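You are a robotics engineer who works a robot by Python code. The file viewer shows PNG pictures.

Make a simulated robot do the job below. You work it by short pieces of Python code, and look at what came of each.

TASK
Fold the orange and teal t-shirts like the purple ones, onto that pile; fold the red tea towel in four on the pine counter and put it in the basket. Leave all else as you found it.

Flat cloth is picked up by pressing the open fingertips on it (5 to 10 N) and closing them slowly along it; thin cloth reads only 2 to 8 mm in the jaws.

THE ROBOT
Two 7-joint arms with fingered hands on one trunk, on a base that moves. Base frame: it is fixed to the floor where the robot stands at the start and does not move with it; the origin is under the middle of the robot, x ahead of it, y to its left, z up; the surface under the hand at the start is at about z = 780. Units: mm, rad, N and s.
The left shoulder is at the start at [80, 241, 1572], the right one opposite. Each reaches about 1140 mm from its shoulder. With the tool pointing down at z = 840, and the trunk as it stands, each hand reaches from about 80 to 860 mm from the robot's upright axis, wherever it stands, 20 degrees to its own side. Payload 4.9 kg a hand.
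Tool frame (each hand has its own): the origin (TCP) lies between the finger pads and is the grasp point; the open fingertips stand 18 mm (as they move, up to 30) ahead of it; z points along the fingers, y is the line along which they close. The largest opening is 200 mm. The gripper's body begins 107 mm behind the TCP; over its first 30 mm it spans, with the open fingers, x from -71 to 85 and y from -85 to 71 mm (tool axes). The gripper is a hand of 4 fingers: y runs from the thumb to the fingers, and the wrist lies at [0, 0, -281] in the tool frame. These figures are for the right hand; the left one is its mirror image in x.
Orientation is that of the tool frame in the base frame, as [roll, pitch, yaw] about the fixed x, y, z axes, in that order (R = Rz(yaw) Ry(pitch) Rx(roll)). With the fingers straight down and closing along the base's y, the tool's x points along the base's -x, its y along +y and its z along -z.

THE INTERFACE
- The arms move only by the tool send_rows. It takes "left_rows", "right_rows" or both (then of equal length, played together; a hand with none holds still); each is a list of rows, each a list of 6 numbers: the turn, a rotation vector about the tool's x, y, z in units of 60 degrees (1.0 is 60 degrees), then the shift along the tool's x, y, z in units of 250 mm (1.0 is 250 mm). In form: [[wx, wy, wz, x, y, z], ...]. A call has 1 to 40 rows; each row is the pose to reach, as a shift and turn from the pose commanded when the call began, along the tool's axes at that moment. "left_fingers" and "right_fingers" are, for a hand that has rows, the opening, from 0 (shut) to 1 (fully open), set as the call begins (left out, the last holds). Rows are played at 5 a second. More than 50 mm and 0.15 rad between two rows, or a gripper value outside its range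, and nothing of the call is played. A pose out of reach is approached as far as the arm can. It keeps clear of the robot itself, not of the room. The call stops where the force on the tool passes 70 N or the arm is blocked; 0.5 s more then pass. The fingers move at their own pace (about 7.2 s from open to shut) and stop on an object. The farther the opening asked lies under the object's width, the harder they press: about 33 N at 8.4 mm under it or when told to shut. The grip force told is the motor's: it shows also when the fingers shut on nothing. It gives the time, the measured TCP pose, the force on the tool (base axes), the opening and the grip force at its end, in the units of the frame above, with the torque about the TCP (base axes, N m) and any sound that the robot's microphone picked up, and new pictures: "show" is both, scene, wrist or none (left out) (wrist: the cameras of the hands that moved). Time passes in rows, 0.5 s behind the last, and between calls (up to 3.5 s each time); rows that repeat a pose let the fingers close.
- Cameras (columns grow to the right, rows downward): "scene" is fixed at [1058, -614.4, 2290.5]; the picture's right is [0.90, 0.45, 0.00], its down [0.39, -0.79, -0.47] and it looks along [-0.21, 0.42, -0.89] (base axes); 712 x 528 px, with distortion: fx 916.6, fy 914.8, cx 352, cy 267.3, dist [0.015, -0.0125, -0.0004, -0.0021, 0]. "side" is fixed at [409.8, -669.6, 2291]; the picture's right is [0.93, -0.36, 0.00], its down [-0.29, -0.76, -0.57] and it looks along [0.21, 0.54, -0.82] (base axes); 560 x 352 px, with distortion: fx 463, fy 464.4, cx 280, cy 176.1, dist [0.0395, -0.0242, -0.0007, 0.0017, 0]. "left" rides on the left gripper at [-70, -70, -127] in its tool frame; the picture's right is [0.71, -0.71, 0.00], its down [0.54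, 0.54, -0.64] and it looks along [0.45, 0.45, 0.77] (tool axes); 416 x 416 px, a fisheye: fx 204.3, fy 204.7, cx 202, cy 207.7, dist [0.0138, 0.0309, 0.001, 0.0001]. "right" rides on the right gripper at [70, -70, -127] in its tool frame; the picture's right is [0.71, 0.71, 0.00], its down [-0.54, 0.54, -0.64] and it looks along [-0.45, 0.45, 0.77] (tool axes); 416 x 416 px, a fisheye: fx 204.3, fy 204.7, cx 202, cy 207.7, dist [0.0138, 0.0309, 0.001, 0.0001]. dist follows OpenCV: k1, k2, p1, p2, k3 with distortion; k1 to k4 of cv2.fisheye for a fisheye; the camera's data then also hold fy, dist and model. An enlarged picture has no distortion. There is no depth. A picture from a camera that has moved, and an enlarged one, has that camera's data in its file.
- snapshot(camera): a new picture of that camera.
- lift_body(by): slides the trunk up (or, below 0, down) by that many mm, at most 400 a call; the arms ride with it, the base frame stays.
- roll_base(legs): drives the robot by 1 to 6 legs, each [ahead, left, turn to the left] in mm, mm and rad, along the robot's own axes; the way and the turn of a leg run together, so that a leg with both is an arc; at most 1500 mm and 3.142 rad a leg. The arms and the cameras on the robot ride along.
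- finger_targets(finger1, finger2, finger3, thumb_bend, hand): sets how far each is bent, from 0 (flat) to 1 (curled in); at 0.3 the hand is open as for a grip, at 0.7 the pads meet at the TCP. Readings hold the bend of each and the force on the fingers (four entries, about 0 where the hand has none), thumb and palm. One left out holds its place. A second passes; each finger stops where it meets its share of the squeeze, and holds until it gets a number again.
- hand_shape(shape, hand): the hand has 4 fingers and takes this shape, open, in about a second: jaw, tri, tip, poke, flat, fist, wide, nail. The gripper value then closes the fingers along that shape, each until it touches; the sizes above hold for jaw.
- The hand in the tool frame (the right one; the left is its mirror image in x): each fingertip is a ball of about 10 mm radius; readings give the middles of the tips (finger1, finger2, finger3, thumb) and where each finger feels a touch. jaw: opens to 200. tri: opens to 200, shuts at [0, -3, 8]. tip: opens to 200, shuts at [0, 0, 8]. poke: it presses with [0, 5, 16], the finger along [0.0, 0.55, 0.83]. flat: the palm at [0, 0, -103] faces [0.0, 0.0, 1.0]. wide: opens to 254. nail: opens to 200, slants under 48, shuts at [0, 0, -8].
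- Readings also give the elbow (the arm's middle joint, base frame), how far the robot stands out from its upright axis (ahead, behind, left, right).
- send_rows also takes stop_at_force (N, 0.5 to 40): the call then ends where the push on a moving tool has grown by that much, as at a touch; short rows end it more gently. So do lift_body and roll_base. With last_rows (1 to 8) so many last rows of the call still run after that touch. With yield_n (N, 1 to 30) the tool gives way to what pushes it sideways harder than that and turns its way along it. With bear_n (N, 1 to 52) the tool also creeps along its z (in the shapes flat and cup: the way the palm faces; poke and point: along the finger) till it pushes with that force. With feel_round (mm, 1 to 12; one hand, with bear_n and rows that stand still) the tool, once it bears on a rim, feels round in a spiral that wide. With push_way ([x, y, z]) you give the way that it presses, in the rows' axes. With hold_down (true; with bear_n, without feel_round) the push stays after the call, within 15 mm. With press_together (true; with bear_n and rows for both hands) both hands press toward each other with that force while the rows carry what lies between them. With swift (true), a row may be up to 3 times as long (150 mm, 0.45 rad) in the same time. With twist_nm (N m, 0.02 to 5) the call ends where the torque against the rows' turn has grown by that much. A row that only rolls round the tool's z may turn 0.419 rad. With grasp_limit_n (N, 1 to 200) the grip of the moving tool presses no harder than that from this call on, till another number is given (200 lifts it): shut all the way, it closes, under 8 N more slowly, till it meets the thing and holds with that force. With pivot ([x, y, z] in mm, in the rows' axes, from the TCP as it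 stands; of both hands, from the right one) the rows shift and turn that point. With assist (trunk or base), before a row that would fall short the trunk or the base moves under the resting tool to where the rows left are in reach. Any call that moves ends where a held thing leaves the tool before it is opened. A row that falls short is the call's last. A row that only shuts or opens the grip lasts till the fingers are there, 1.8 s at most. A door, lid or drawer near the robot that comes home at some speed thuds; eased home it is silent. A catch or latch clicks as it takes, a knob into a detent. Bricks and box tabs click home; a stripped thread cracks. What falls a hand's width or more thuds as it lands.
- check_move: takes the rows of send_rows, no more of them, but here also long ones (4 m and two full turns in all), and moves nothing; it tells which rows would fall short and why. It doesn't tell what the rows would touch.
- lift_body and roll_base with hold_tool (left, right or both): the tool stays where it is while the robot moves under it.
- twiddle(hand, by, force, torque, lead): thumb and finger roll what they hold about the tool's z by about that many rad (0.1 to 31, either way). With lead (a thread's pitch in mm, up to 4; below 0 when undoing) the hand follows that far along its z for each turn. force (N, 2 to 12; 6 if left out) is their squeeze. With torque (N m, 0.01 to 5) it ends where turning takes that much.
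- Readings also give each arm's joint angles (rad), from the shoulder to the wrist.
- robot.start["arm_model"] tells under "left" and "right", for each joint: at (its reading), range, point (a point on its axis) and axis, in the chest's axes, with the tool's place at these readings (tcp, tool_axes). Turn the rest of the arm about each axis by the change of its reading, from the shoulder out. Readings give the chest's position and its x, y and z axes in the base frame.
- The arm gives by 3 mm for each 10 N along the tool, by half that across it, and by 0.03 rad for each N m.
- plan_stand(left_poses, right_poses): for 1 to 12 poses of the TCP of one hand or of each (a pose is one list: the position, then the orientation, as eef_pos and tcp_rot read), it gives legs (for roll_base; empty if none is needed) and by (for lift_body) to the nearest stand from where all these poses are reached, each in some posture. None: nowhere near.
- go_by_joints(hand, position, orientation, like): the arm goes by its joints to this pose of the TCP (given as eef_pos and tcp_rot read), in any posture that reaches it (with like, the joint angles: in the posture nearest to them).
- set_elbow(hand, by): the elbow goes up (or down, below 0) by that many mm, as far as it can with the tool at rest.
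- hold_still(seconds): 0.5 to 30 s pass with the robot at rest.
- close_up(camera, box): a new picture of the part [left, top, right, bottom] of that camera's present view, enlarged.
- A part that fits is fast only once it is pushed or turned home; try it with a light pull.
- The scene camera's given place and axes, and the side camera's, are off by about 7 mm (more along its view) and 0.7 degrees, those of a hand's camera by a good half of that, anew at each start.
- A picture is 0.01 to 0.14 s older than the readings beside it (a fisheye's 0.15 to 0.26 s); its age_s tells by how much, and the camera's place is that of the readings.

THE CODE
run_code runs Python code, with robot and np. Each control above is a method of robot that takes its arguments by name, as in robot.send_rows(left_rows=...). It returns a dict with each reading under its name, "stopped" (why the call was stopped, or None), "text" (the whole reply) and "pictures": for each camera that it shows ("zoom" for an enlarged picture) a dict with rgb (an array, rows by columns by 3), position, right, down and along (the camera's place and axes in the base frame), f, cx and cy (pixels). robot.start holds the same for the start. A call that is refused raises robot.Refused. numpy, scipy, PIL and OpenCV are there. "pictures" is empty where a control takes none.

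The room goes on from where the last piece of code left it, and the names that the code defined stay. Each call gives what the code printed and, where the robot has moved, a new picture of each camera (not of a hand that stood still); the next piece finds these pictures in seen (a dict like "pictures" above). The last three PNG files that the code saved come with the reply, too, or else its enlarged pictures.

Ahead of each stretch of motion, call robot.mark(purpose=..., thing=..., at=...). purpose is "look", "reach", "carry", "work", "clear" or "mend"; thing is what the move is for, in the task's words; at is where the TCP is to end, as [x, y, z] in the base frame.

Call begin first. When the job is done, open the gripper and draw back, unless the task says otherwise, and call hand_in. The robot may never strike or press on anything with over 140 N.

Request:
begin()

```text
The code runs in /workdir/runs/start0.
t: 0.0
left_eef_pos: [548.6, 210.7, 985.1]
left_tcp_rot: [-3.14, -0.002, 3.142]
left_wrist_force: [0.0, 0.0, 0.0]
left_wrist_torque: [0.0, 0.0, 0.0]
left_gripper_width: 199.9
left_gripper_force: 0.1
left_shape: jaw
left_bend: [0.3, 0.3, 0.3, 0.3]
left_finger forces: [0.0, 0.0, 0.0, 0.0, 0.0, 0.1]
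left_fingertips: [[-109.8, 0.4, 7.4], [0.2, 110.4, 7.2], [109.7, 0.4, 8.3], [-0.2, -109.6, 7.7]]
left_joint angles: [1.124, 0.778, -1.777, 1.941, 0.761, -1.693, 2.423]
left_elbow: [250.0, 501.0, 1247.0]
right_eef_pos: [642.8, -214.9, 1448.7]
right_tcp_rot: [3.142, 0.0, 3.142]
right_wrist_force: [0.0, 0.0, 0.0]
right_wrist_torque: [0.0, 0.0, 0.0]
right_gripper_width: 199.9
right_gripper_force: 0.0
right_shape: jaw
right_bend: [0.3, 0.3, 0.3, 0.3]
right_finger forces: [0.1, 0.0, 0.0, 0.0, 0.0, 0.0]
right_fingertips: [[109.8, 0.0, 7.5], [-0.1, 109.3, 7.7], [-108.8, -0.1, 7.9], [0.0, -109.8, 8.3]]
right_joint angles: [-0.955, 1.787, 1.384, 1.868, 1.312, 1.681, 0.623]
right_elbow: [364.0, 91.0, 1676.0]
trunk travel left (down, up): [-590.0, 250.0]
robot x, y, heading: [3.5, 1.5, -0.002]
stands out: [760.0, 300.0, 590.0, 350.0]
chest position: [6.5, 2.7, 1571.8]
chest axes: [[1.0, 0.0, -0.0041], [0.0, 1.0, -0.0017], [0.0041, 0.0017, 1.0]]
at 0 s; pictures: scene, right, left, side
```

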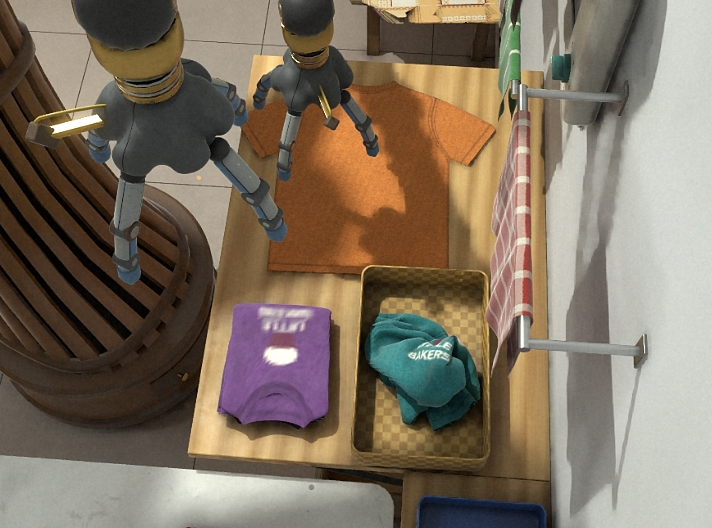

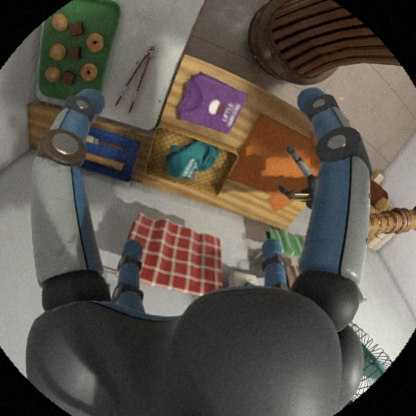

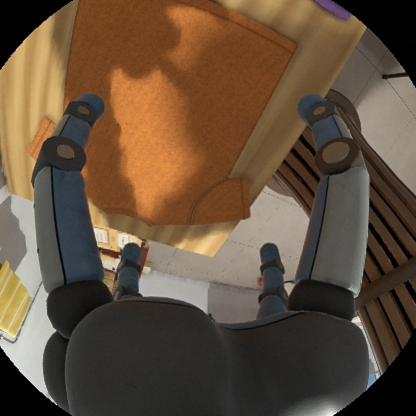

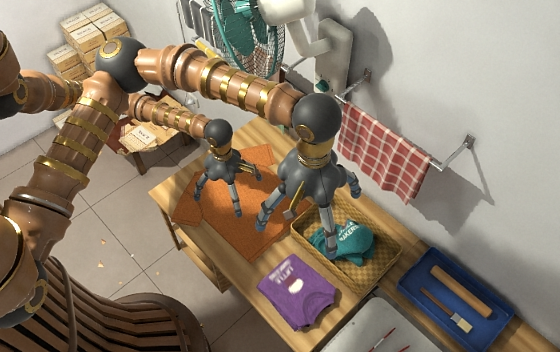

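```python
import numpy as np, cv2, json
from PIL import Image
st=robot.start
print(st.keys())
for k,v in st['pictures'].items():
    print(k,{a:(b if a!='rgb' else b.shape) for a,b in v.items()})
print(json.dumps(st['arm_model'],default=str))
r=robot.close_up(camera='scene',box=[200,280,360,440])
print(r['text'])
print({a:(b if a!='rgb' else b.shape) for a,b in r['pictures']['zoom'].items()})
r2=robot.close_up(camera='scene',box=[340,250,520,480])
r3=robot.close_up(camera='scene',box=[220,40,540,300])
```

```text
dict_keys(['stopped', 'text', 't', 'left_eef_pos', 'left_tcp_rot', 'left_wrist_force', 'left_wrist_torque', 'left_gripper_width', 'left_gripper_force', 'left_shape', 'left_bend', 'left_finger forces', 'left_fingertips', 'left_joint angles', 'left_elbow', 'right_eef_pos', 'right_tcp_rot', 'right_wrist_force', 'right_wrist_torque', 'right_gripper_width', 'right_gripper_force', 'right_shape', 'right_bend', 'right_finger forces', 'right_fingertips', 'right_joint angles', 'right_elbow', 'trunk travel left (down, up)', 'robot x, y, heading', 'stands out', 'chest position', 'chest axes', 'pictures', 'arm_model'])
scene {'position': array([1058. , -614.4, 2290.5]), 'right': array([0.8951, 0.4458, 0.    ]), 'down': array([ 0.3946, -0.7923, -0.4655]), 'along': array([-0.2075,  0.4166, -0.8851]), 'f': 916.6, 'cx': 352.0, 'cy': 267.3, 'fy': 914.8, 'dist': array([ 0.015 , -0.0125, -0.0004, -0.0021,  0.    ]), 'model': 'radial', 'age_s': 0.098, 'rgb': (528, 712, 3)}
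right {'position': array([ 572.6, -285.3, 1575.1]), 'right': array([-7.072e-01,  7.070e-01, -3.000e-04]), 'down': array([0.5416, 0.5422, 0.6424]), 'along': array([ 0.4543,  0.4542, -0.7664]), 'f': 204.3, 'cx': 202.0, 'cy': 207.7, 'fy': 204.7, 'dist': array([0.0138, 0.0309, 0.001 , 0.0001]), 'model': 'fisheye', 'age_s': 0.232, 'rgb': (416, 416, 3)}
left {'position': array([ 617.8,  140.9, 1111.4]), 'right': array([-0.7069, -0.7074,  0.0024]), 'down': array([-0.5409,  0.5427,  0.6426]), 'along': array([-0.4559,  0.453 , -0.7662]), 'f': 204.3, 'cx': 202.0, 'cy': 207.7, 'fy': 204.7, 'dist': array([0.0138, 0.0309, 0.001 , 0.0001]), 'model': 'fisheye', 'age_s': 0.166, 'rgb': (416, 416, 3)}
side {'position': array([ 409.8, -669.6, 2291. ]), 'right': array([ 0.9329, -0.3601,  0.    ]), 'down': array([-0.2949, -0.764 , -0.5739]), 'along': array([ 0.2067,  0.5354, -0.8189]), 'f': 463.0, 'cx': 280.0, 'cy': 176.1, 'fy': 464.4, 'dist': array([ 0.0395, -0.0242, -0.0007,  0.0017,  0.    ]), 'model': 'radial', 'age_s': 0.101, 'rgb': (352, 560, 3)}
{"left": {"at": [1.12329, 0.77772, -1.77727, 1.94046, 0.76184, -1.69279, 2.42217], "range": [[-1.8675, 1.8675], [-1.15192, 2.16421], [-2.56563, 2.56563], [0.03491, 2.56563], [-2.86234, 2.86234], [-2.00713, 2.00713], [-3.00197, 3.00197]], "point": [[73.0, 238.1, 111.2], [73.5, 238.3, 0.9], [114.6, 323.3, -94.4], [244.5, 498.7, -322.6], [355.0, 416.3, -335.6], [538.4, 206.7, -300.6], [538.9, 206.9, -370.6]], "axis": [[-0.0041, -0.0017, 1.0], [0.9015, -0.4328, 0.003], [-0.3066, -0.6338, 0.7101], [-0.4838, -0.5387, -0.6897], [-0.6536, 0.7465, -0.1246], [-0.7518, -0.6594, -0.0068], [-0.0071, -0.0022, 1.0]], "slides": [false, false, false, false, false, false, false], "tcp": [540.4, 207.3, -581.3], "tool_axes": [[-1.0, -0.0005, -0.0071], [-0.0005, 1.0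, 0.0022], [0.0071, 0.0022, -1.0]]}, "right": {"at": [-0.95557, 1.78739, 1.38405, 1.86785, 1.31196, 1.6804, 0.62343], "range": [[-1.8675, 1.8675], [-1.15192, 2.16421], [-2.56563, 2.56563], [0.03491, 2.56563], [-2.86234, 2.86234], [-2.00713, 2.00713], [-3.00197, 3.00197]], "point": [[73.0, -243.8, 110.4], [73.5, -243.6, 0.0], [149.0, -136.7, 29.4], [357.4, 88.0, 105.4], [465.7, 5.7, 131.0], [628.4, -220.9, 162.3], [629.0, -220.6, 92.4]], "axis": [[0.0041, 0.0017, -1.0], [0.8166, -0.5772, 0.0024], [0.5628, 0.7972, 0.2187], [0.2775, 0.067, -0.9584], [0.5798, -0.8071, 0.1115], [0.8115, 0.5842, 0.0088], [0.0084, 0.0035, -1.0]], "slides": [false, false, false, false, false, false, false], "tcp": [630.8, -219.9, -118.4], "tool_axes": [[-1.0, -0.0006, -0.0084], [-0.0006, 1.0, 0.0034], [0.0084, 0.0035, -1.0]]}}
3.28 times; it has an f, cx and cy of its own
{'position': array([1058. , -614.4, 2290.5]), 'right': array([0.8951, 0.4458, 0.    ]), 'down': array([ 0.3946, -0.7923, -0.4655]), 'along': array([-0.2075,  0.4166, -0.8851]), 'f': 3007.2, 'cx': 591.7, 'cy': -41.8, 'age_s': 0.098, 'rgb': (526, 712, 3)}
at 0 s; pictures: 002_zoom.png, 003_zoom.png, 004_zoom.png
```

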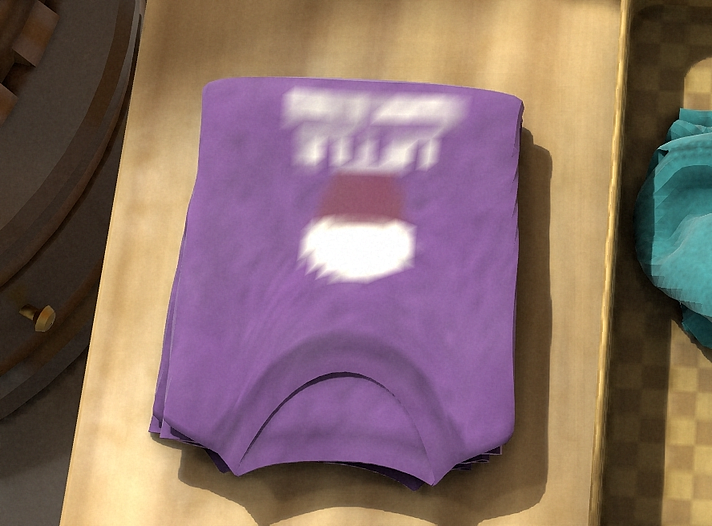

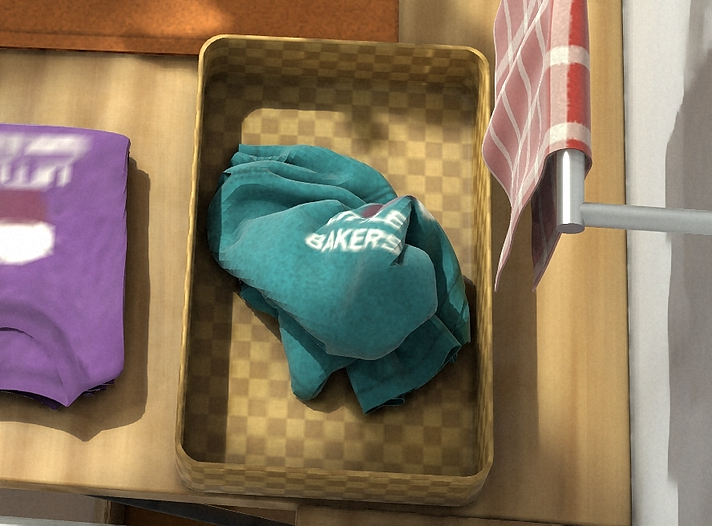

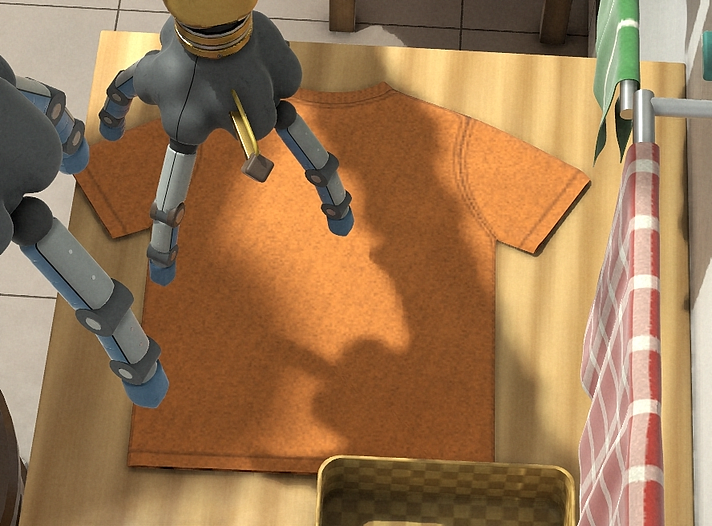

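```python
from scipy.spatial.transform import Rotation as Rot
def camK(c):
    return np.array([[c['f'],0,c['cx']],[0,c.get('fy',c['f']),c['cy']],[0,0,1.]])
def camR(c): return np.array([c['right'],c['down'],c['along']],float)
def proj(c,P):
    P=np.asarray(P,float); sh=P.shape[:-1]; P=P.reshape(-1,3)
    q=(P-c['position'])@camR(c).T
    f=c['f'];fy=c.get('fy',f)
    m=c.get('model',None)
    if m=='fisheye':
        k=c['dist']; r=np.hypot(q[:,0],q[:,1]); th=np.arctan2(r,q[:,2])
        td=th*(1+k[0]*th**2+k[1]*th**4+k[2]*th**6+k[3]*th**8)
        x=q[:,0]/np.maximum(r,1e-9)*td; y=q[:,1]/np.maximum(r,1e-9)*td
    else:
        x=q[:,0]/q[:,2]; y=q[:,1]/q[:,2]
        if m=='radial':
            k1,k2,p1,p2,k3=c['dist']; r2=x*x+y*y; s=1+k1*r2+k2*r2**2+k3*r2**3
            x,y=x*s+2*p1*x*y+p2*(r2+2*x*x), y*s+p1*(r2+2*y*y)+2*p2*x*y
    return np.stack([x*f+c['cx'],y*fy+c['cy']],-1).reshape(sh+(2,))
def ray(c,uv):
    uv=np.asarray(uv,float).reshape(-1,1,2)
    m=c.get('model',None)
    if m=='fisheye':
        k=c['dist']; x=(uv[:,0,0]-c['cx'])/c['f']; y=(uv[:,0,1]-c['cy'])/c['fy']
        td=np.hypot(x,y); th=td.copy()
        for i in range(30):
            g=th*(1+k[0]*th**2+k[1]*th**4+k[2]*th**6+k[3]*th**8)-td
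            dg=1+3*k[0]*th**2+5*k[1]*th**4+7*k[2]*th**6+9*k[3]*th**8
            th-=g/dg
        d=np.stack([x/np.maximum(td,1e-9)*np.sin(th),y/np.maximum(td,1e-9)*np.sin(th),np.cos(th)],-1)
    else:
        dist=np.array(c['dist']) if m=='radial' else np.zeros(5)
        n=cv2.undistortPoints(uv,camK(c),dist).reshape(-1,2)
        d=np.c_[n,np.ones(len(n))]
    d=d@camR(c); return d/np.linalg.norm(d,axis=1)[:,None]
def onz(c,uv,z):
    d=ray(c,uv); t=(z-c['position'][2])/d[:,2]
    return np.squeeze(c['position']+d*t[:,None])
def tri(obs):
    A=np.zeros((3,3));b=np.zeros(3)
    for c,uv in obs:
        d=ray(c,uv)[0]; M=np.eye(3)-np.outer(d,d); A+=M; b+=M@c['position']
    p=np.linalg.solve(A,b)
    res=[np.linalg.norm(np.cross(p-c['position'],ray(c,uv)[0])) for c,uv in obs]
    return p,res
def topview(c,z,xr=(100,1200),yr=(-600,700),s=0.7,grid=100,name=None):
    # image: up = +x, left = +y
    xs=np.arange(xr[1],xr[0],-1/s); ys=np.arange(yr[1],yr[0],-1/s)
    X,Y=np.meshgrid(xs,ys,indexing='ij')
    uv=proj(c,np.stack([X,Y,np.full_like(X,z)],-1)).astype(np.float32)
    im=cv2.remap(np.ascontiguousarray(c['rgb']),uv[...,0],uv[...,1],cv2.INTER_CUBIC)
    if grid:
        ov=im.copy()
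        for x in range(int(np.ceil(xr[0]/grid)*grid),int(xr[1])+1,grid):
            r=int(round((xr[1]-x)*s)); cv2.line(ov,(0,r),(im.shape[1],r),(255,255,255),1); cv2.putText(im,str(x),(2,r-2),0,0.4,(255,255,0),1);cv2.putText(ov,str(x),(2,r-2),0,0.4,(255,255,0),1)
        for y in range(int(np.ceil(yr[0]/grid)*grid),int(yr[1])+1,grid):
            q=int(round((yr[1]-y)*s)); cv2.line(ov,(q,0),(q,im.shape[0]),(255,255,255),1); cv2.putText(im,str(y),(q+2,12),0,0.4,(255,255,0),1);cv2.putText(ov,str(y),(q+2,12),0,0.4,(255,255,0),1)
        im=cv2.addWeighted(im,0.7,ov,0.3,0)
    if name: Image.fromarray(im).save(name)
    return im
P0=st['pictures']
topview(P0['scene'],780,name='t1.png');topview(P0['side'],780,name='t2.png');topview(P0['right'],780,name='t3.png');
```

```text
at 0 s; pictures: t1.png, t2.png, t3.png
```

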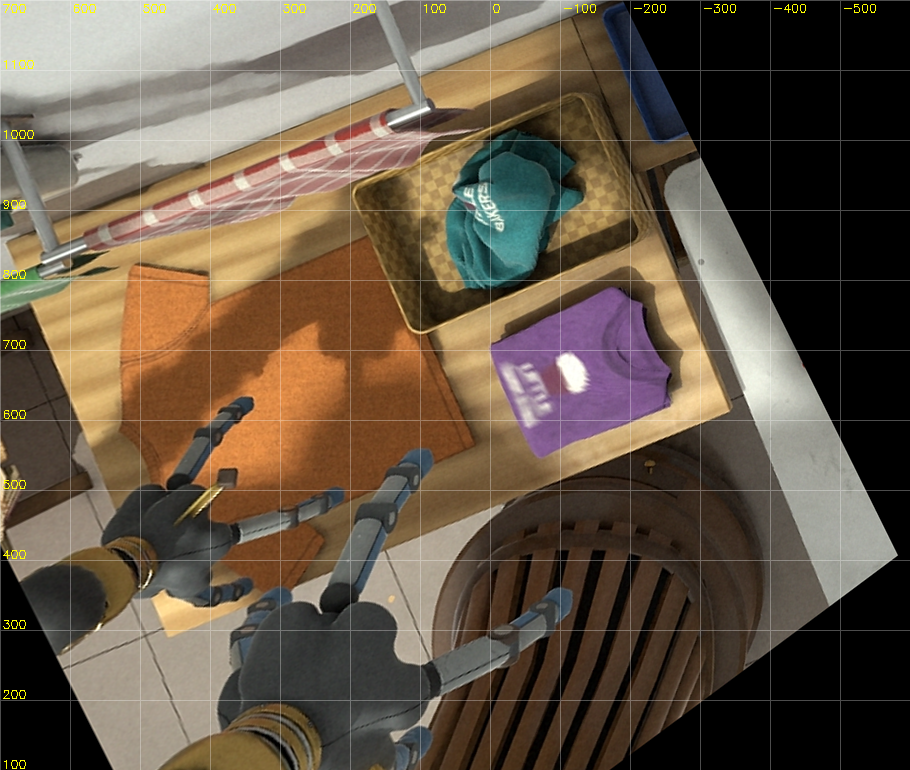

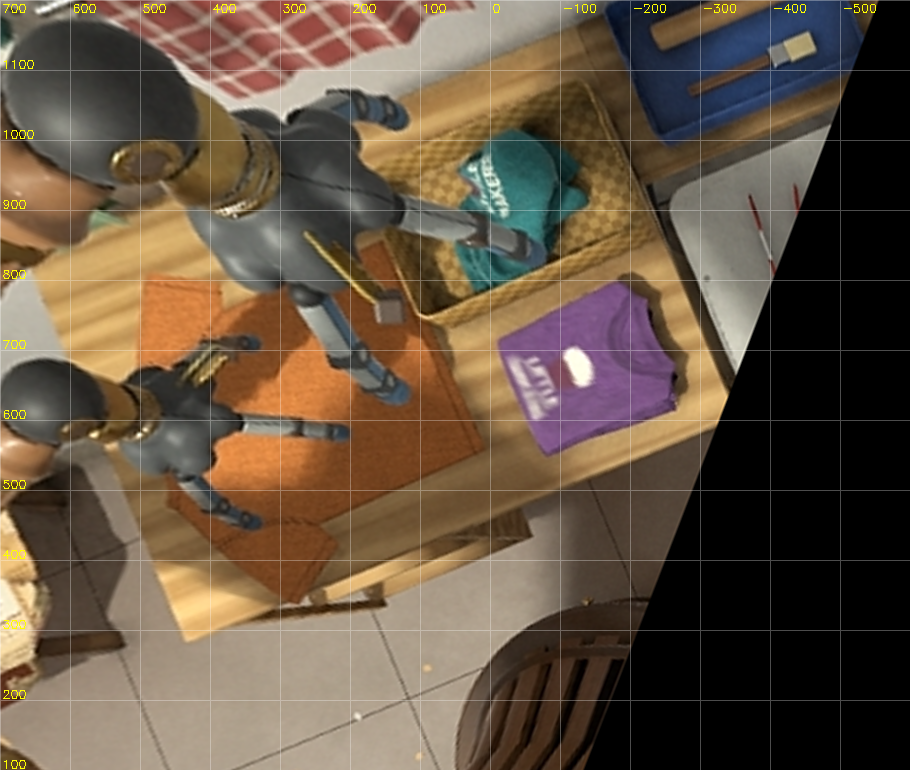

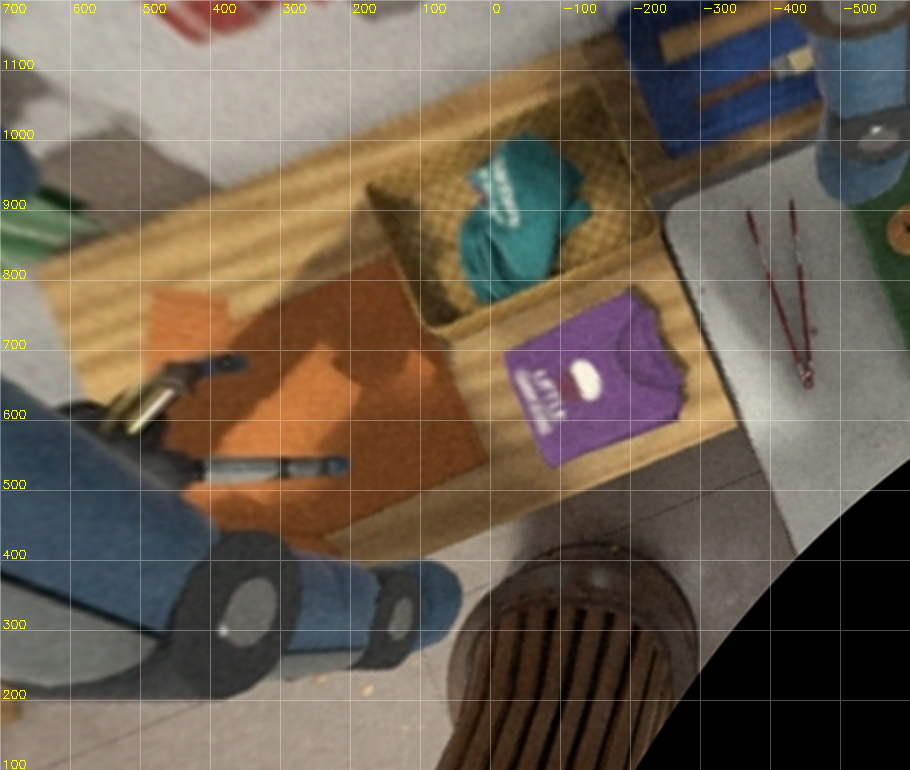

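```python
z1=robot.close_up(camera='scene',box=[212,360,336,440])['pictures']['zoom']
z2=robot.close_up(camera='side',box=[250,245,350,340])['pictures']['zoom']
z3=robot.close_up(camera='side',box=[320,70,490,220])['pictures']['zoom']
```

```text
at 0 s; pictures: 005_zoom.png, 006_zoom.png, 007_zoom.png
```

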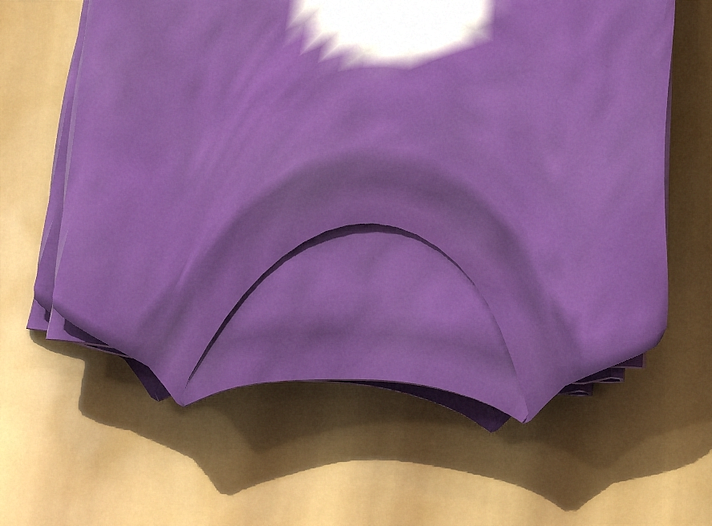

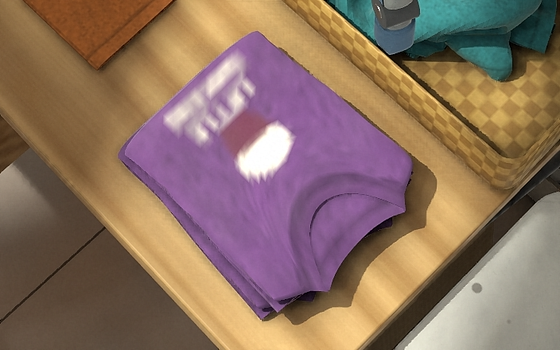

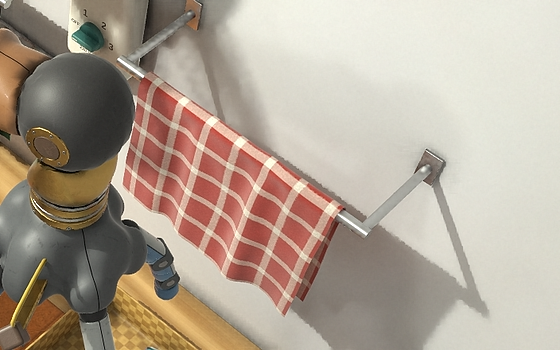

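```python
z4=robot.close_up(camera='scene',box=[360,305,490,440])['pictures']['zoom']
z5=robot.close_up(camera='side',box=[285,180,410,300])['pictures']['zoom']
z6=robot.close_up(camera='side',box=[130,0,400,260])['pictures']['zoom']
```

```text
at 0 s; pictures: 008_zoom.png, 009_zoom.png, 010_zoom.png
```

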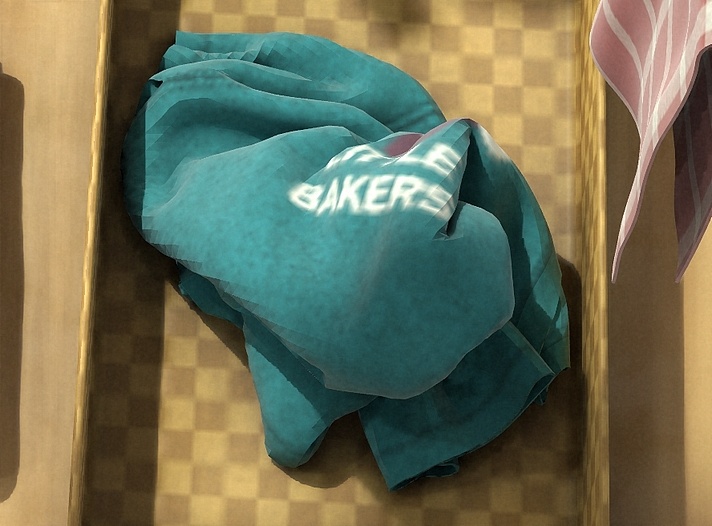

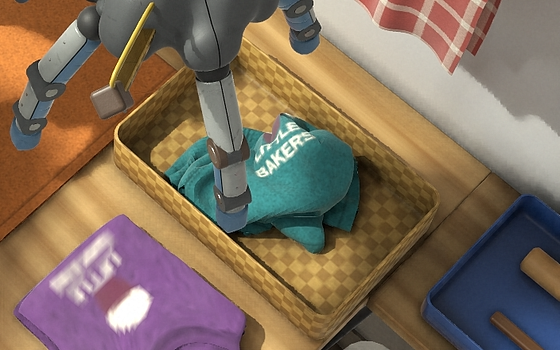

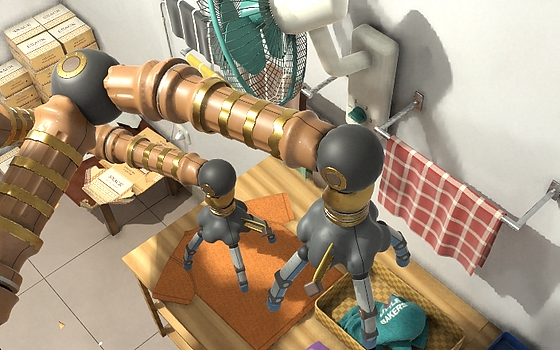

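```python
def Rof(rpy): return Rot.from_euler('xyz',rpy).as_matrix()
def tips(r,h):
    R=Rof(r[h+'_tcp_rot']); return np.array(r[h+'_eef_pos'])+np.array(r[h+'_fingertips'])@R.T
def mark_im(c,pts,name,col=(255,0,0),scale=1,rad=None):
    im=np.ascontiguousarray(c['rgb']).copy()
    if scale!=1: im=cv2.resize(im,None,fx=scale,fy=scale,interpolation=cv2.INTER_CUBIC)
    for i,p in enumerate(np.asarray(pts)):
        uv=(proj(c,p)+0.5)*scale-0.5
        r=3 if rad is None else int(rad*c['f']*scale/np.dot(p-c['position'],c['along']))
        cv2.circle(im,tuple(int(round(a)) for a in uv),r,col,1); cv2.putText(im,str(i),(int(uv[0])+r+2,int(uv[1])),0,0.4,col,1)
    Image.fromarray(im).save(name)
T0=np.r_[tips(st,'left'),tips(st,'right')]
za=robot.close_up(camera='scene',box=[70,70,400,300])['pictures']['zoom']
zb=robot.close_up(camera='side',box=[180,140,380,275])['pictures']['zoom']
mark_im(za,T0,'a.png',rad=10,scale=2);mark_im(zb,T0,'b.png',rad=10,scale=2)
print(proj(za,T0)*2+.5,proj(zb,T0)*2+.5)
```

```text
[[1242.07026503  382.25113916]
 [1122.62389651   90.33253831]
 [ 764.72897609  186.93041545]
 [ 869.88500041  486.04526943]
 [  89.54498224  387.36368833]
 [ 669.59780514  235.17741592]
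 [ 827.92674678  713.73501625]
 [ 214.02619692  892.43017383]] [[432.17082568 199.22146361]
 [225.22768041 122.74057892]
 [110.80278574 300.49969343]
 [325.82700649 384.67152095]
 [438.82200093 447.54492569]
 [593.69374758 160.56001759]
 [930.83010336 282.6178768 ]
 [802.43416869 592.03612903]]
at 0 s; pictures: a.png, b.png
```

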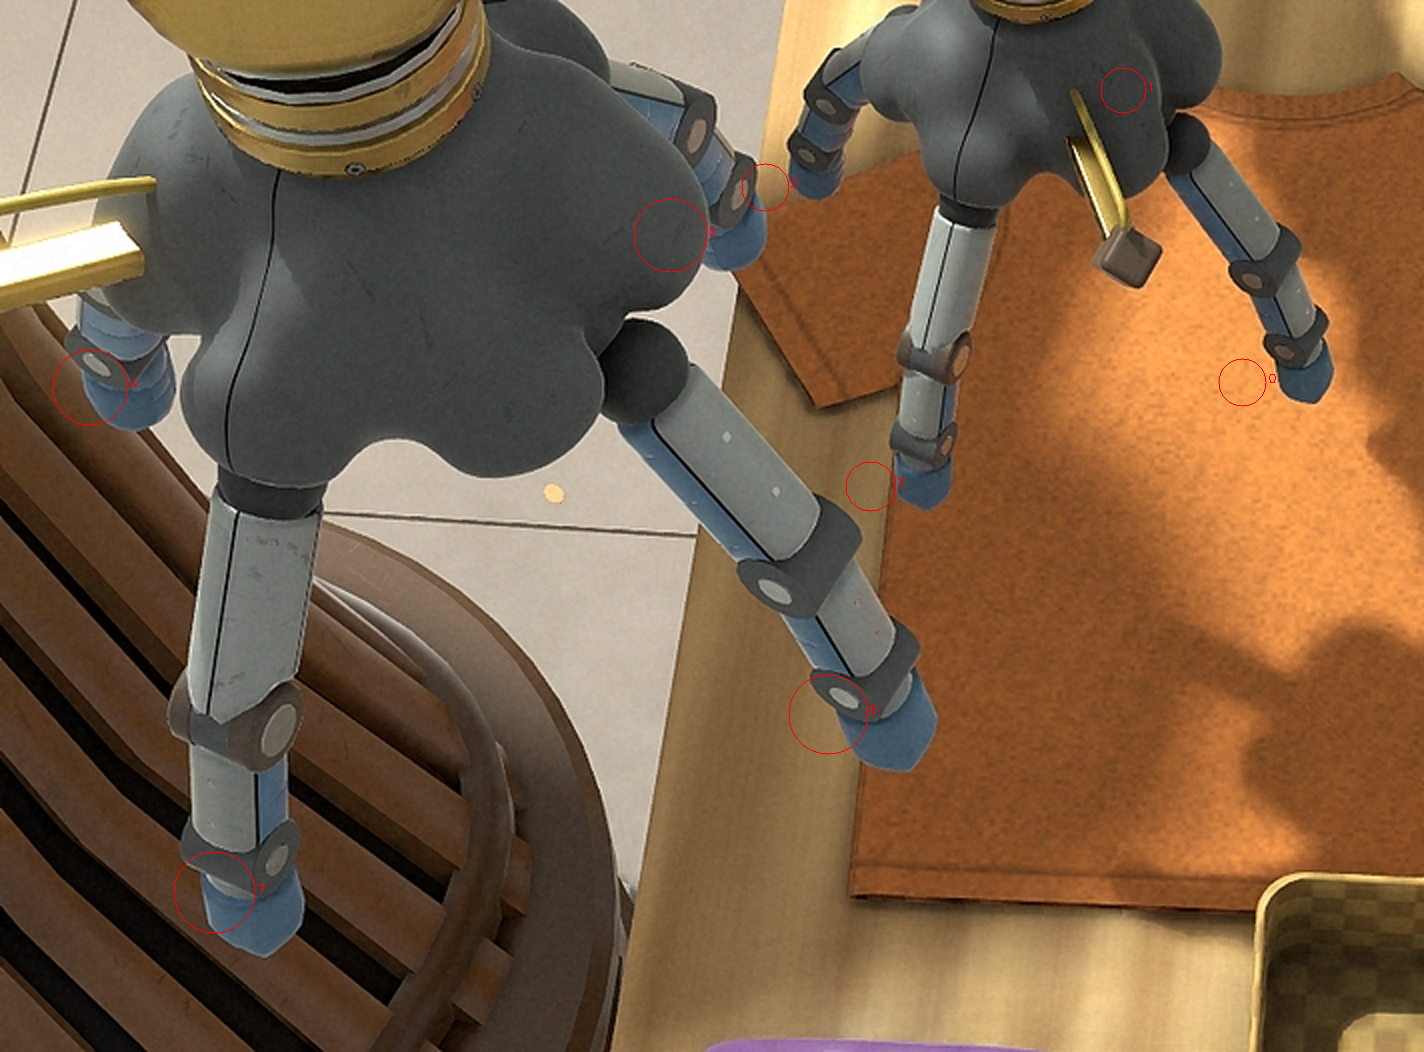

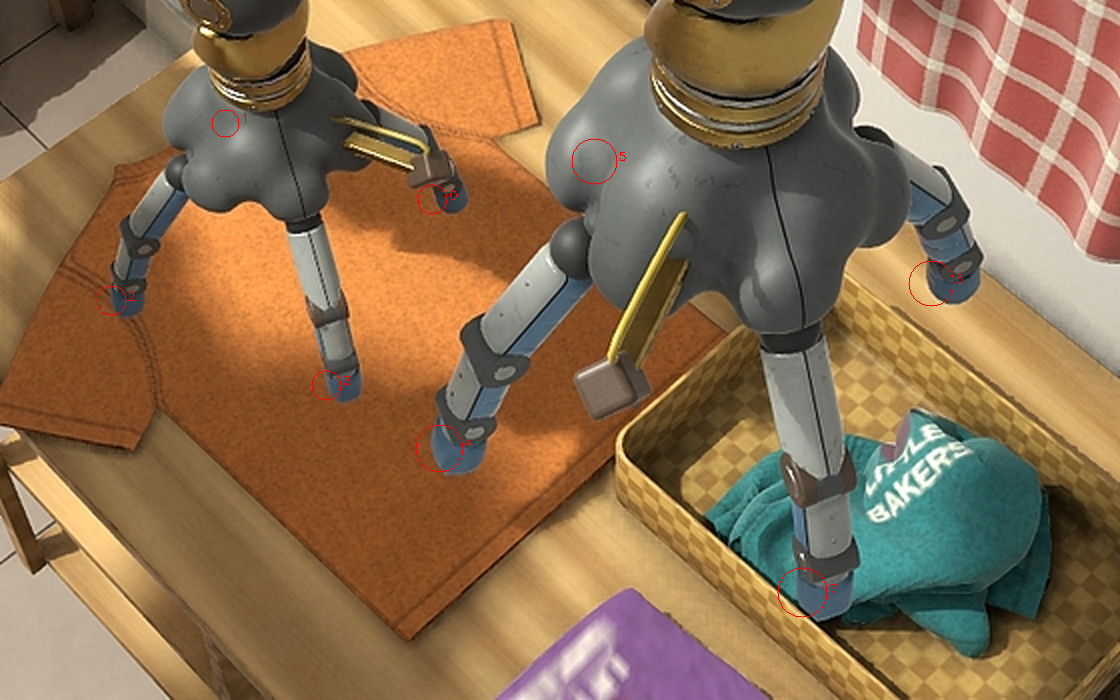

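```python
from scipy.optimize import least_squares
zo=r3['pictures']['zoom']
zl=robot.close_up(camera='left',box=[60,0,330,270])['pictures']['zoom']
zr=robot.close_up(camera='right',box=[120,40,330,250])['pictures']['zoom']
print({a:(b if a!='rgb' else b.shape) for a,b in zl.items()})
Image.fromarray(cv2.resize(zl['rgb'],None,fx=2,fy=2,interpolation=cv2.INTER_CUBIC)).save('a.png')
Image.fromarray(cv2.resize(zr['rgb'],None,fx=2,fy=2,interpolation=cv2.INTER_CUBIC)).save('b.png')
```

```text
{'position': array([ 617.8,  140.9, 1111.4]), 'right': array([-0.7069, -0.7074,  0.0024]), 'down': array([-0.5409,  0.5427,  0.6426]), 'along': array([-0.4559,  0.453 , -0.7662]), 'f': 129.1, 'cx': 276.7, 'cy': 276.7, 'age_s': 0.166, 'rgb': (416, 416, 3)}
at 0 s; pictures: a.png, b.png
```

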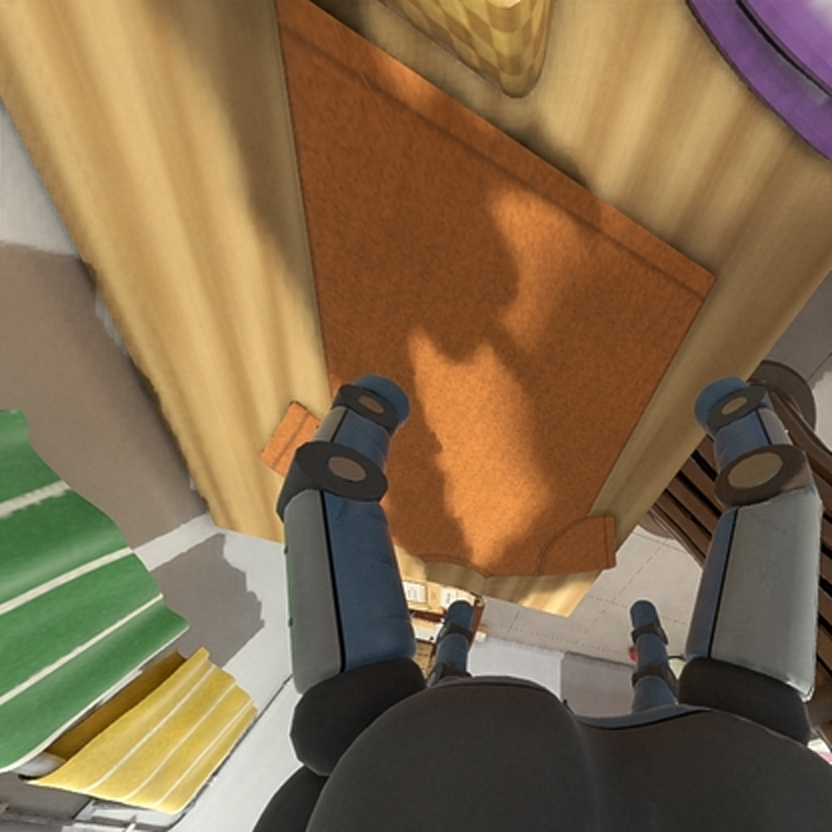

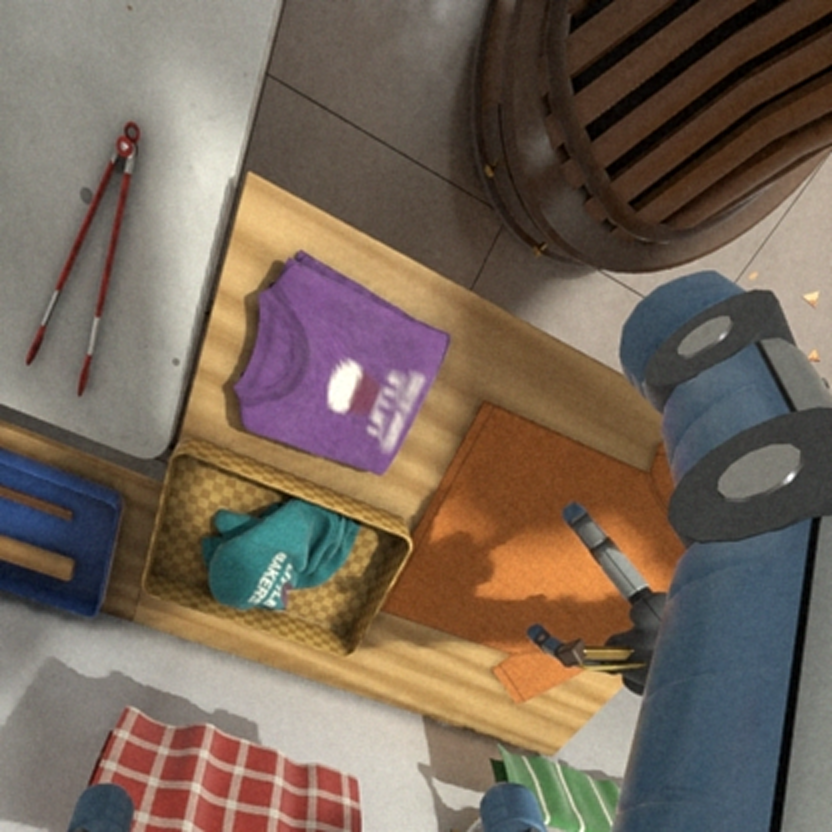

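```python
h2=lambda p:((p[0]-.5)/2,(p[1]-.5)/2)
CORR={'scene':np.zeros(6),'side':np.zeros(6),'left':np.zeros(6),'right':np.zeros(6)}
def fix(c,name,x=None):
    # corrections in camera frame
    x=CORR[name] if x is None else x
    R=camR(c); d=dict(c)
    R2=Rot.from_rotvec(x[:3]).as_matrix()@R
    d['right'],d['down'],d['along']=R2; d['position']=np.array(c['position'])+x[3:]@R
    return d
known=[]
for i,p in {0:(1305,377),2:(816,175),3:(924,483),4:(131,393),5:(728,234),6:(893,728),7:(256,912)}.items(): known.append(('scene',za,h2(p),T0[i]))
for i,p in {0:(452,197),2:(127,301),3:(344,385),4:(457,449),6:(954,281),7:(824,594)}.items(): known.append(('side',zb,h2(p),T0[i]))
known+= [('right',zr,h2((573,513)),T0[3]),('right',zr,h2((535,632)),T0[0])]
LM={'B':[('scene',za,h2((849,897))),('side',zb,h2((406,639))),('left',zl,h2((717,277))),('right',zr,h2((484,403)))],
'D2':[('scene',za,h2((819,408))),('side',zb,h2((131,449))),('left',zl,h2((615,516)))],
'C1':[('scene',zo,(591,181)),('side',zb,h2((511,19))),('left',zl,h2((260,457))),('right',zr,h2((518,703)))],
'C2':[('scene',zo,(535,255)),('side',zb,h2((539,122))),('left',zl,h2((295,401))),('right',zr,h2((493,670)))],
'A':[('scene',zo,(101,31)),('side',z6,(122,253)),('left',zl,h2((570,617)))],
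'G':[('scene',zo,(685,63)),('right',zr,h2((552,756))),('left',zl,h2((217,528)))],
'F':[('scene',P0['scene'],(189,453)),('right',zr,h2((248,172)))],
'col1':[('scene',z1,(183,405)),('side',z2,(332,292)),('right',zr,h2((260,295)))],
'col2':[('scene',z1,(526,423)),('side',z2,(405,211)),('right',zr,h2((235,388)))],
'tow_r':[('scene',z4,(614,283)),('side',z3,(283,317)),('right',zr,h2((128,707)))],
'rail_r':[('scene',r2['pictures']['zoom'],(571,224)),('side',z3,(366,233))],
'rail_l':[('scene',zo,(645,93)),('side',z3,(120,60))],
}
names=list(CORR)
def runBA(known,LM):
    keys=list(LM)
    x0=np.r_[np.concatenate([CORR[n] for n in names]),np.concatenate([tri([(fix(c,n),uv) for n,c,uv in LM[k]])[0] for k in keys])]
    def res(x):
        cs={n:x[6*i:6*i+6] for i,n in enumerate(names)}; out=[]
        def e(n,c,uv,P,sig):
            cc=fix(c,n,cs[n]); d=ray(cc,uv)[0]; v=P-cc['position']
            return (v-d*np.dot(v,d))/sig
        for n,c,uv,P in known: out.append(e(n,c,uv,P,2.0))
        for j,k in enumerate(keys):
            P=x[24+3*j:27+3*j]
            for n,c,uv in LM[k]: out.append(e(n,c,uv,P,1.5 if n in('scene','side') else 2.5))
        for n in names:
            s=1 if n in('scene','side') else .6
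            out.append(cs[n][:3]/(0.012*s)); out.append(cs[n][3:]/(np.array([6,6,12])*s))
        return np.concatenate(out)
    so=least_squares(res,x0,x_scale=np.r_[np.tile([.01]*3+[10]*3,4),np.full(3*len(keys),10)],loss='soft_l1')
    for i,n in enumerate(names): CORR[n]=so.x[6*i:6*i+6]; print(n,np.round(np.degrees(CORR[n][:3]),2),np.round(CORR[n][3:],1))
    out={}
    for j,k in enumerate(keys):
        p,rr=tri([(fix(c,n),uv) for n,c,uv in LM[k]]); out[k]=so.x[24+3*j:27+3*j]; print(k,np.round(out[k],1),np.round(rr,1))
    print([round(float(np.linalg.norm(np.cross(P-fix(c,n)['position'],ray(fix(c,n),uv)[0]))),1) for n,c,uv,P in known])
    return out
LMP=runBA(known,LM)
```

```text
scene [0.23 0.63 0.1 ] [-6.7 -8.5 28.9]
side [ 0.05  0.44 -0.08] [-0.5 -0.3  6.5]
left [ 0.24 -0.12  0.02] [-1.8  0.6 -2.7]
right [ 0.41  0.12 -0.18] [ 0.2  1.  -0.7]
B [546.6  10.4 784.4] [1.1 0.5 1.3 2.2]
D2 [411.8 219.8 784.1] [1.  1.4 1.6]
C1 [797.8 488.4 783.1] [0.6 0.5 1.6 2.5]
C2 [783.2 384.7 783.2] [1.  1.1 1.1 2.9]
A [278.5 434.4 791.7] [2.8 7.4 4.6]
G [825.9 669.4 779.9] [0.5 1.6 1.3]
F [ 597.3 -345.   784.9] [1.3 1.3]
col1 [ 663.6 -270.7  818.7] [1.1 2.8 1.8]
col2 [ 752.7 -229.5  815.4] [0.3 0.6 0.6]
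tow_r [1003.  -130.9 1113.8] [1.  1.2 1. ]
rail_r [1029.4 -169.7 1330.3] [1.1 1.1]
rail_l [ 892.3  166.2 1329.3] [1.1 1.1]
[0.6, 1.8, 0.6, 0.7, 0.7, 1.1, 0.5, 0.9, 1.4, 0.6, 0.5, 0.3, 0.3, 0.9, 2.5]
at 0 s; pictures: none, as the robot has not moved
```

```python
A=onz(fix(zo,'scene'),(101,31),780);F=onz(fix(P0['scene'],'scene'),(189,453),780);G=onz(fix(zo,'scene'),(685,63),780)
print(A,F,G,np.degrees(np.arctan2(*(G-A)[[1,0]])),np.degrees(np.arctan2(*(A-F)[[1,0]]))-90)
TH=np.arctan2(*(A-F)[[1,0]])-np.pi/2
RC=Rot.from_euler('z',TH).as_matrix()
def W(p): return np.asarray(p,float)@RC.T   # counter->base
def C(p): return np.asarray(p,float)@RC     # base->counter
def ctop(c,z,ur=(380,1050),vr=(-600,350),s=1.0,grid=50,name=None,pts=None):
    us=ur[1]-np.arange(int((ur[1]-ur[0])*s))/s; vs=vr[1]-np.arange(int((vr[1]-vr[0])*s))/s
    U,V=np.meshgrid(us,vs,indexing='ij')
    uv=proj(c,W(np.stack([U,V,np.full_like(U,z)],-1))).astype(np.float32)
    im=cv2.remap(np.ascontiguousarray(c['rgb']),uv[...,0],uv[...,1],cv2.INTER_CUBIC)
    if grid:
        ov=im.copy()
        for x in range(int(np.ceil(ur[0]/grid)*grid),int(ur[1])+1,grid):
            r=int(round((ur[1]-x)*s)); cv2.line(ov,(0,r),(im.shape[1],r),(255,255,255),1)
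        for y in range(int(np.ceil(vr[0]/grid)*grid),int(vr[1])+1,grid):
            q=int(round((vr[1]-y)*s)); cv2.line(ov,(q,0),(q,im.shape[0]),(255,255,255),1)
        im=cv2.addWeighted(im,0.8,ov,0.2,0)
        for x in range(int(np.ceil(ur[0]/grid)*grid),int(ur[1])+1,grid): cv2.putText(im,str(x),(2,int(round((ur[1]-x)*s))-2),0,0.4,(255,255,0),1)
        for y in range(int(np.ceil(vr[0]/grid)*grid),int(vr[1])+1,grid): cv2.putText(im,str(y),(int(round((vr[1]-y)*s))+2,12),0,0.4,(255,255,0),1)
    if pts is not None:
        for p in pts: cv2.circle(im,(int(round((vr[1]-p[1])*s)),int(round((ur[1]-p[0])*s))),4,(0,255,255),1)
    if name: Image.fromarray(im).save(name)
    return im
for k,v in LMP.items(): print(k,np.round(C(v)))
print(C(A),C(F),C(G))
ctop(fix(P0['scene'],'scene'),782,s=1.2,name='a.png');ctop(fix(P0['side'],'side'),782,s=1.2,name='b.png');ctop(fix(P0['left'],'left'),782,s=1.2,name='c.png');
```

```text
[272.27709082 440.79785918 780.        ] [ 596.21688817 -343.7051769   780.        ] [826.09359436 669.32776198 780.        ] 22.423272714180793 22.436884342056317
B [ 509. -199.  784.]
D2 [465.  46. 784.]
C1 [924. 147. 783.]
C2 [871.  57. 783.]
A [423. 295. 792.]
G [1019.  303.  780.]
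F [ 420. -547.  785.]
col1 [ 510. -503.  819.]
col2 [ 608. -499.  815.]
tow_r [ 877. -504. 1114.]
rail_r [ 887. -550. 1330.]
rail_l [ 888. -187. 1329.]
[419.90318358 303.51092774 780.        ] [ 419.90318358 -545.24227897  780.        ] [1019.01804386  303.36859739  780.        ]
at 0 s; pictures: a.png, b.png, c.png
```

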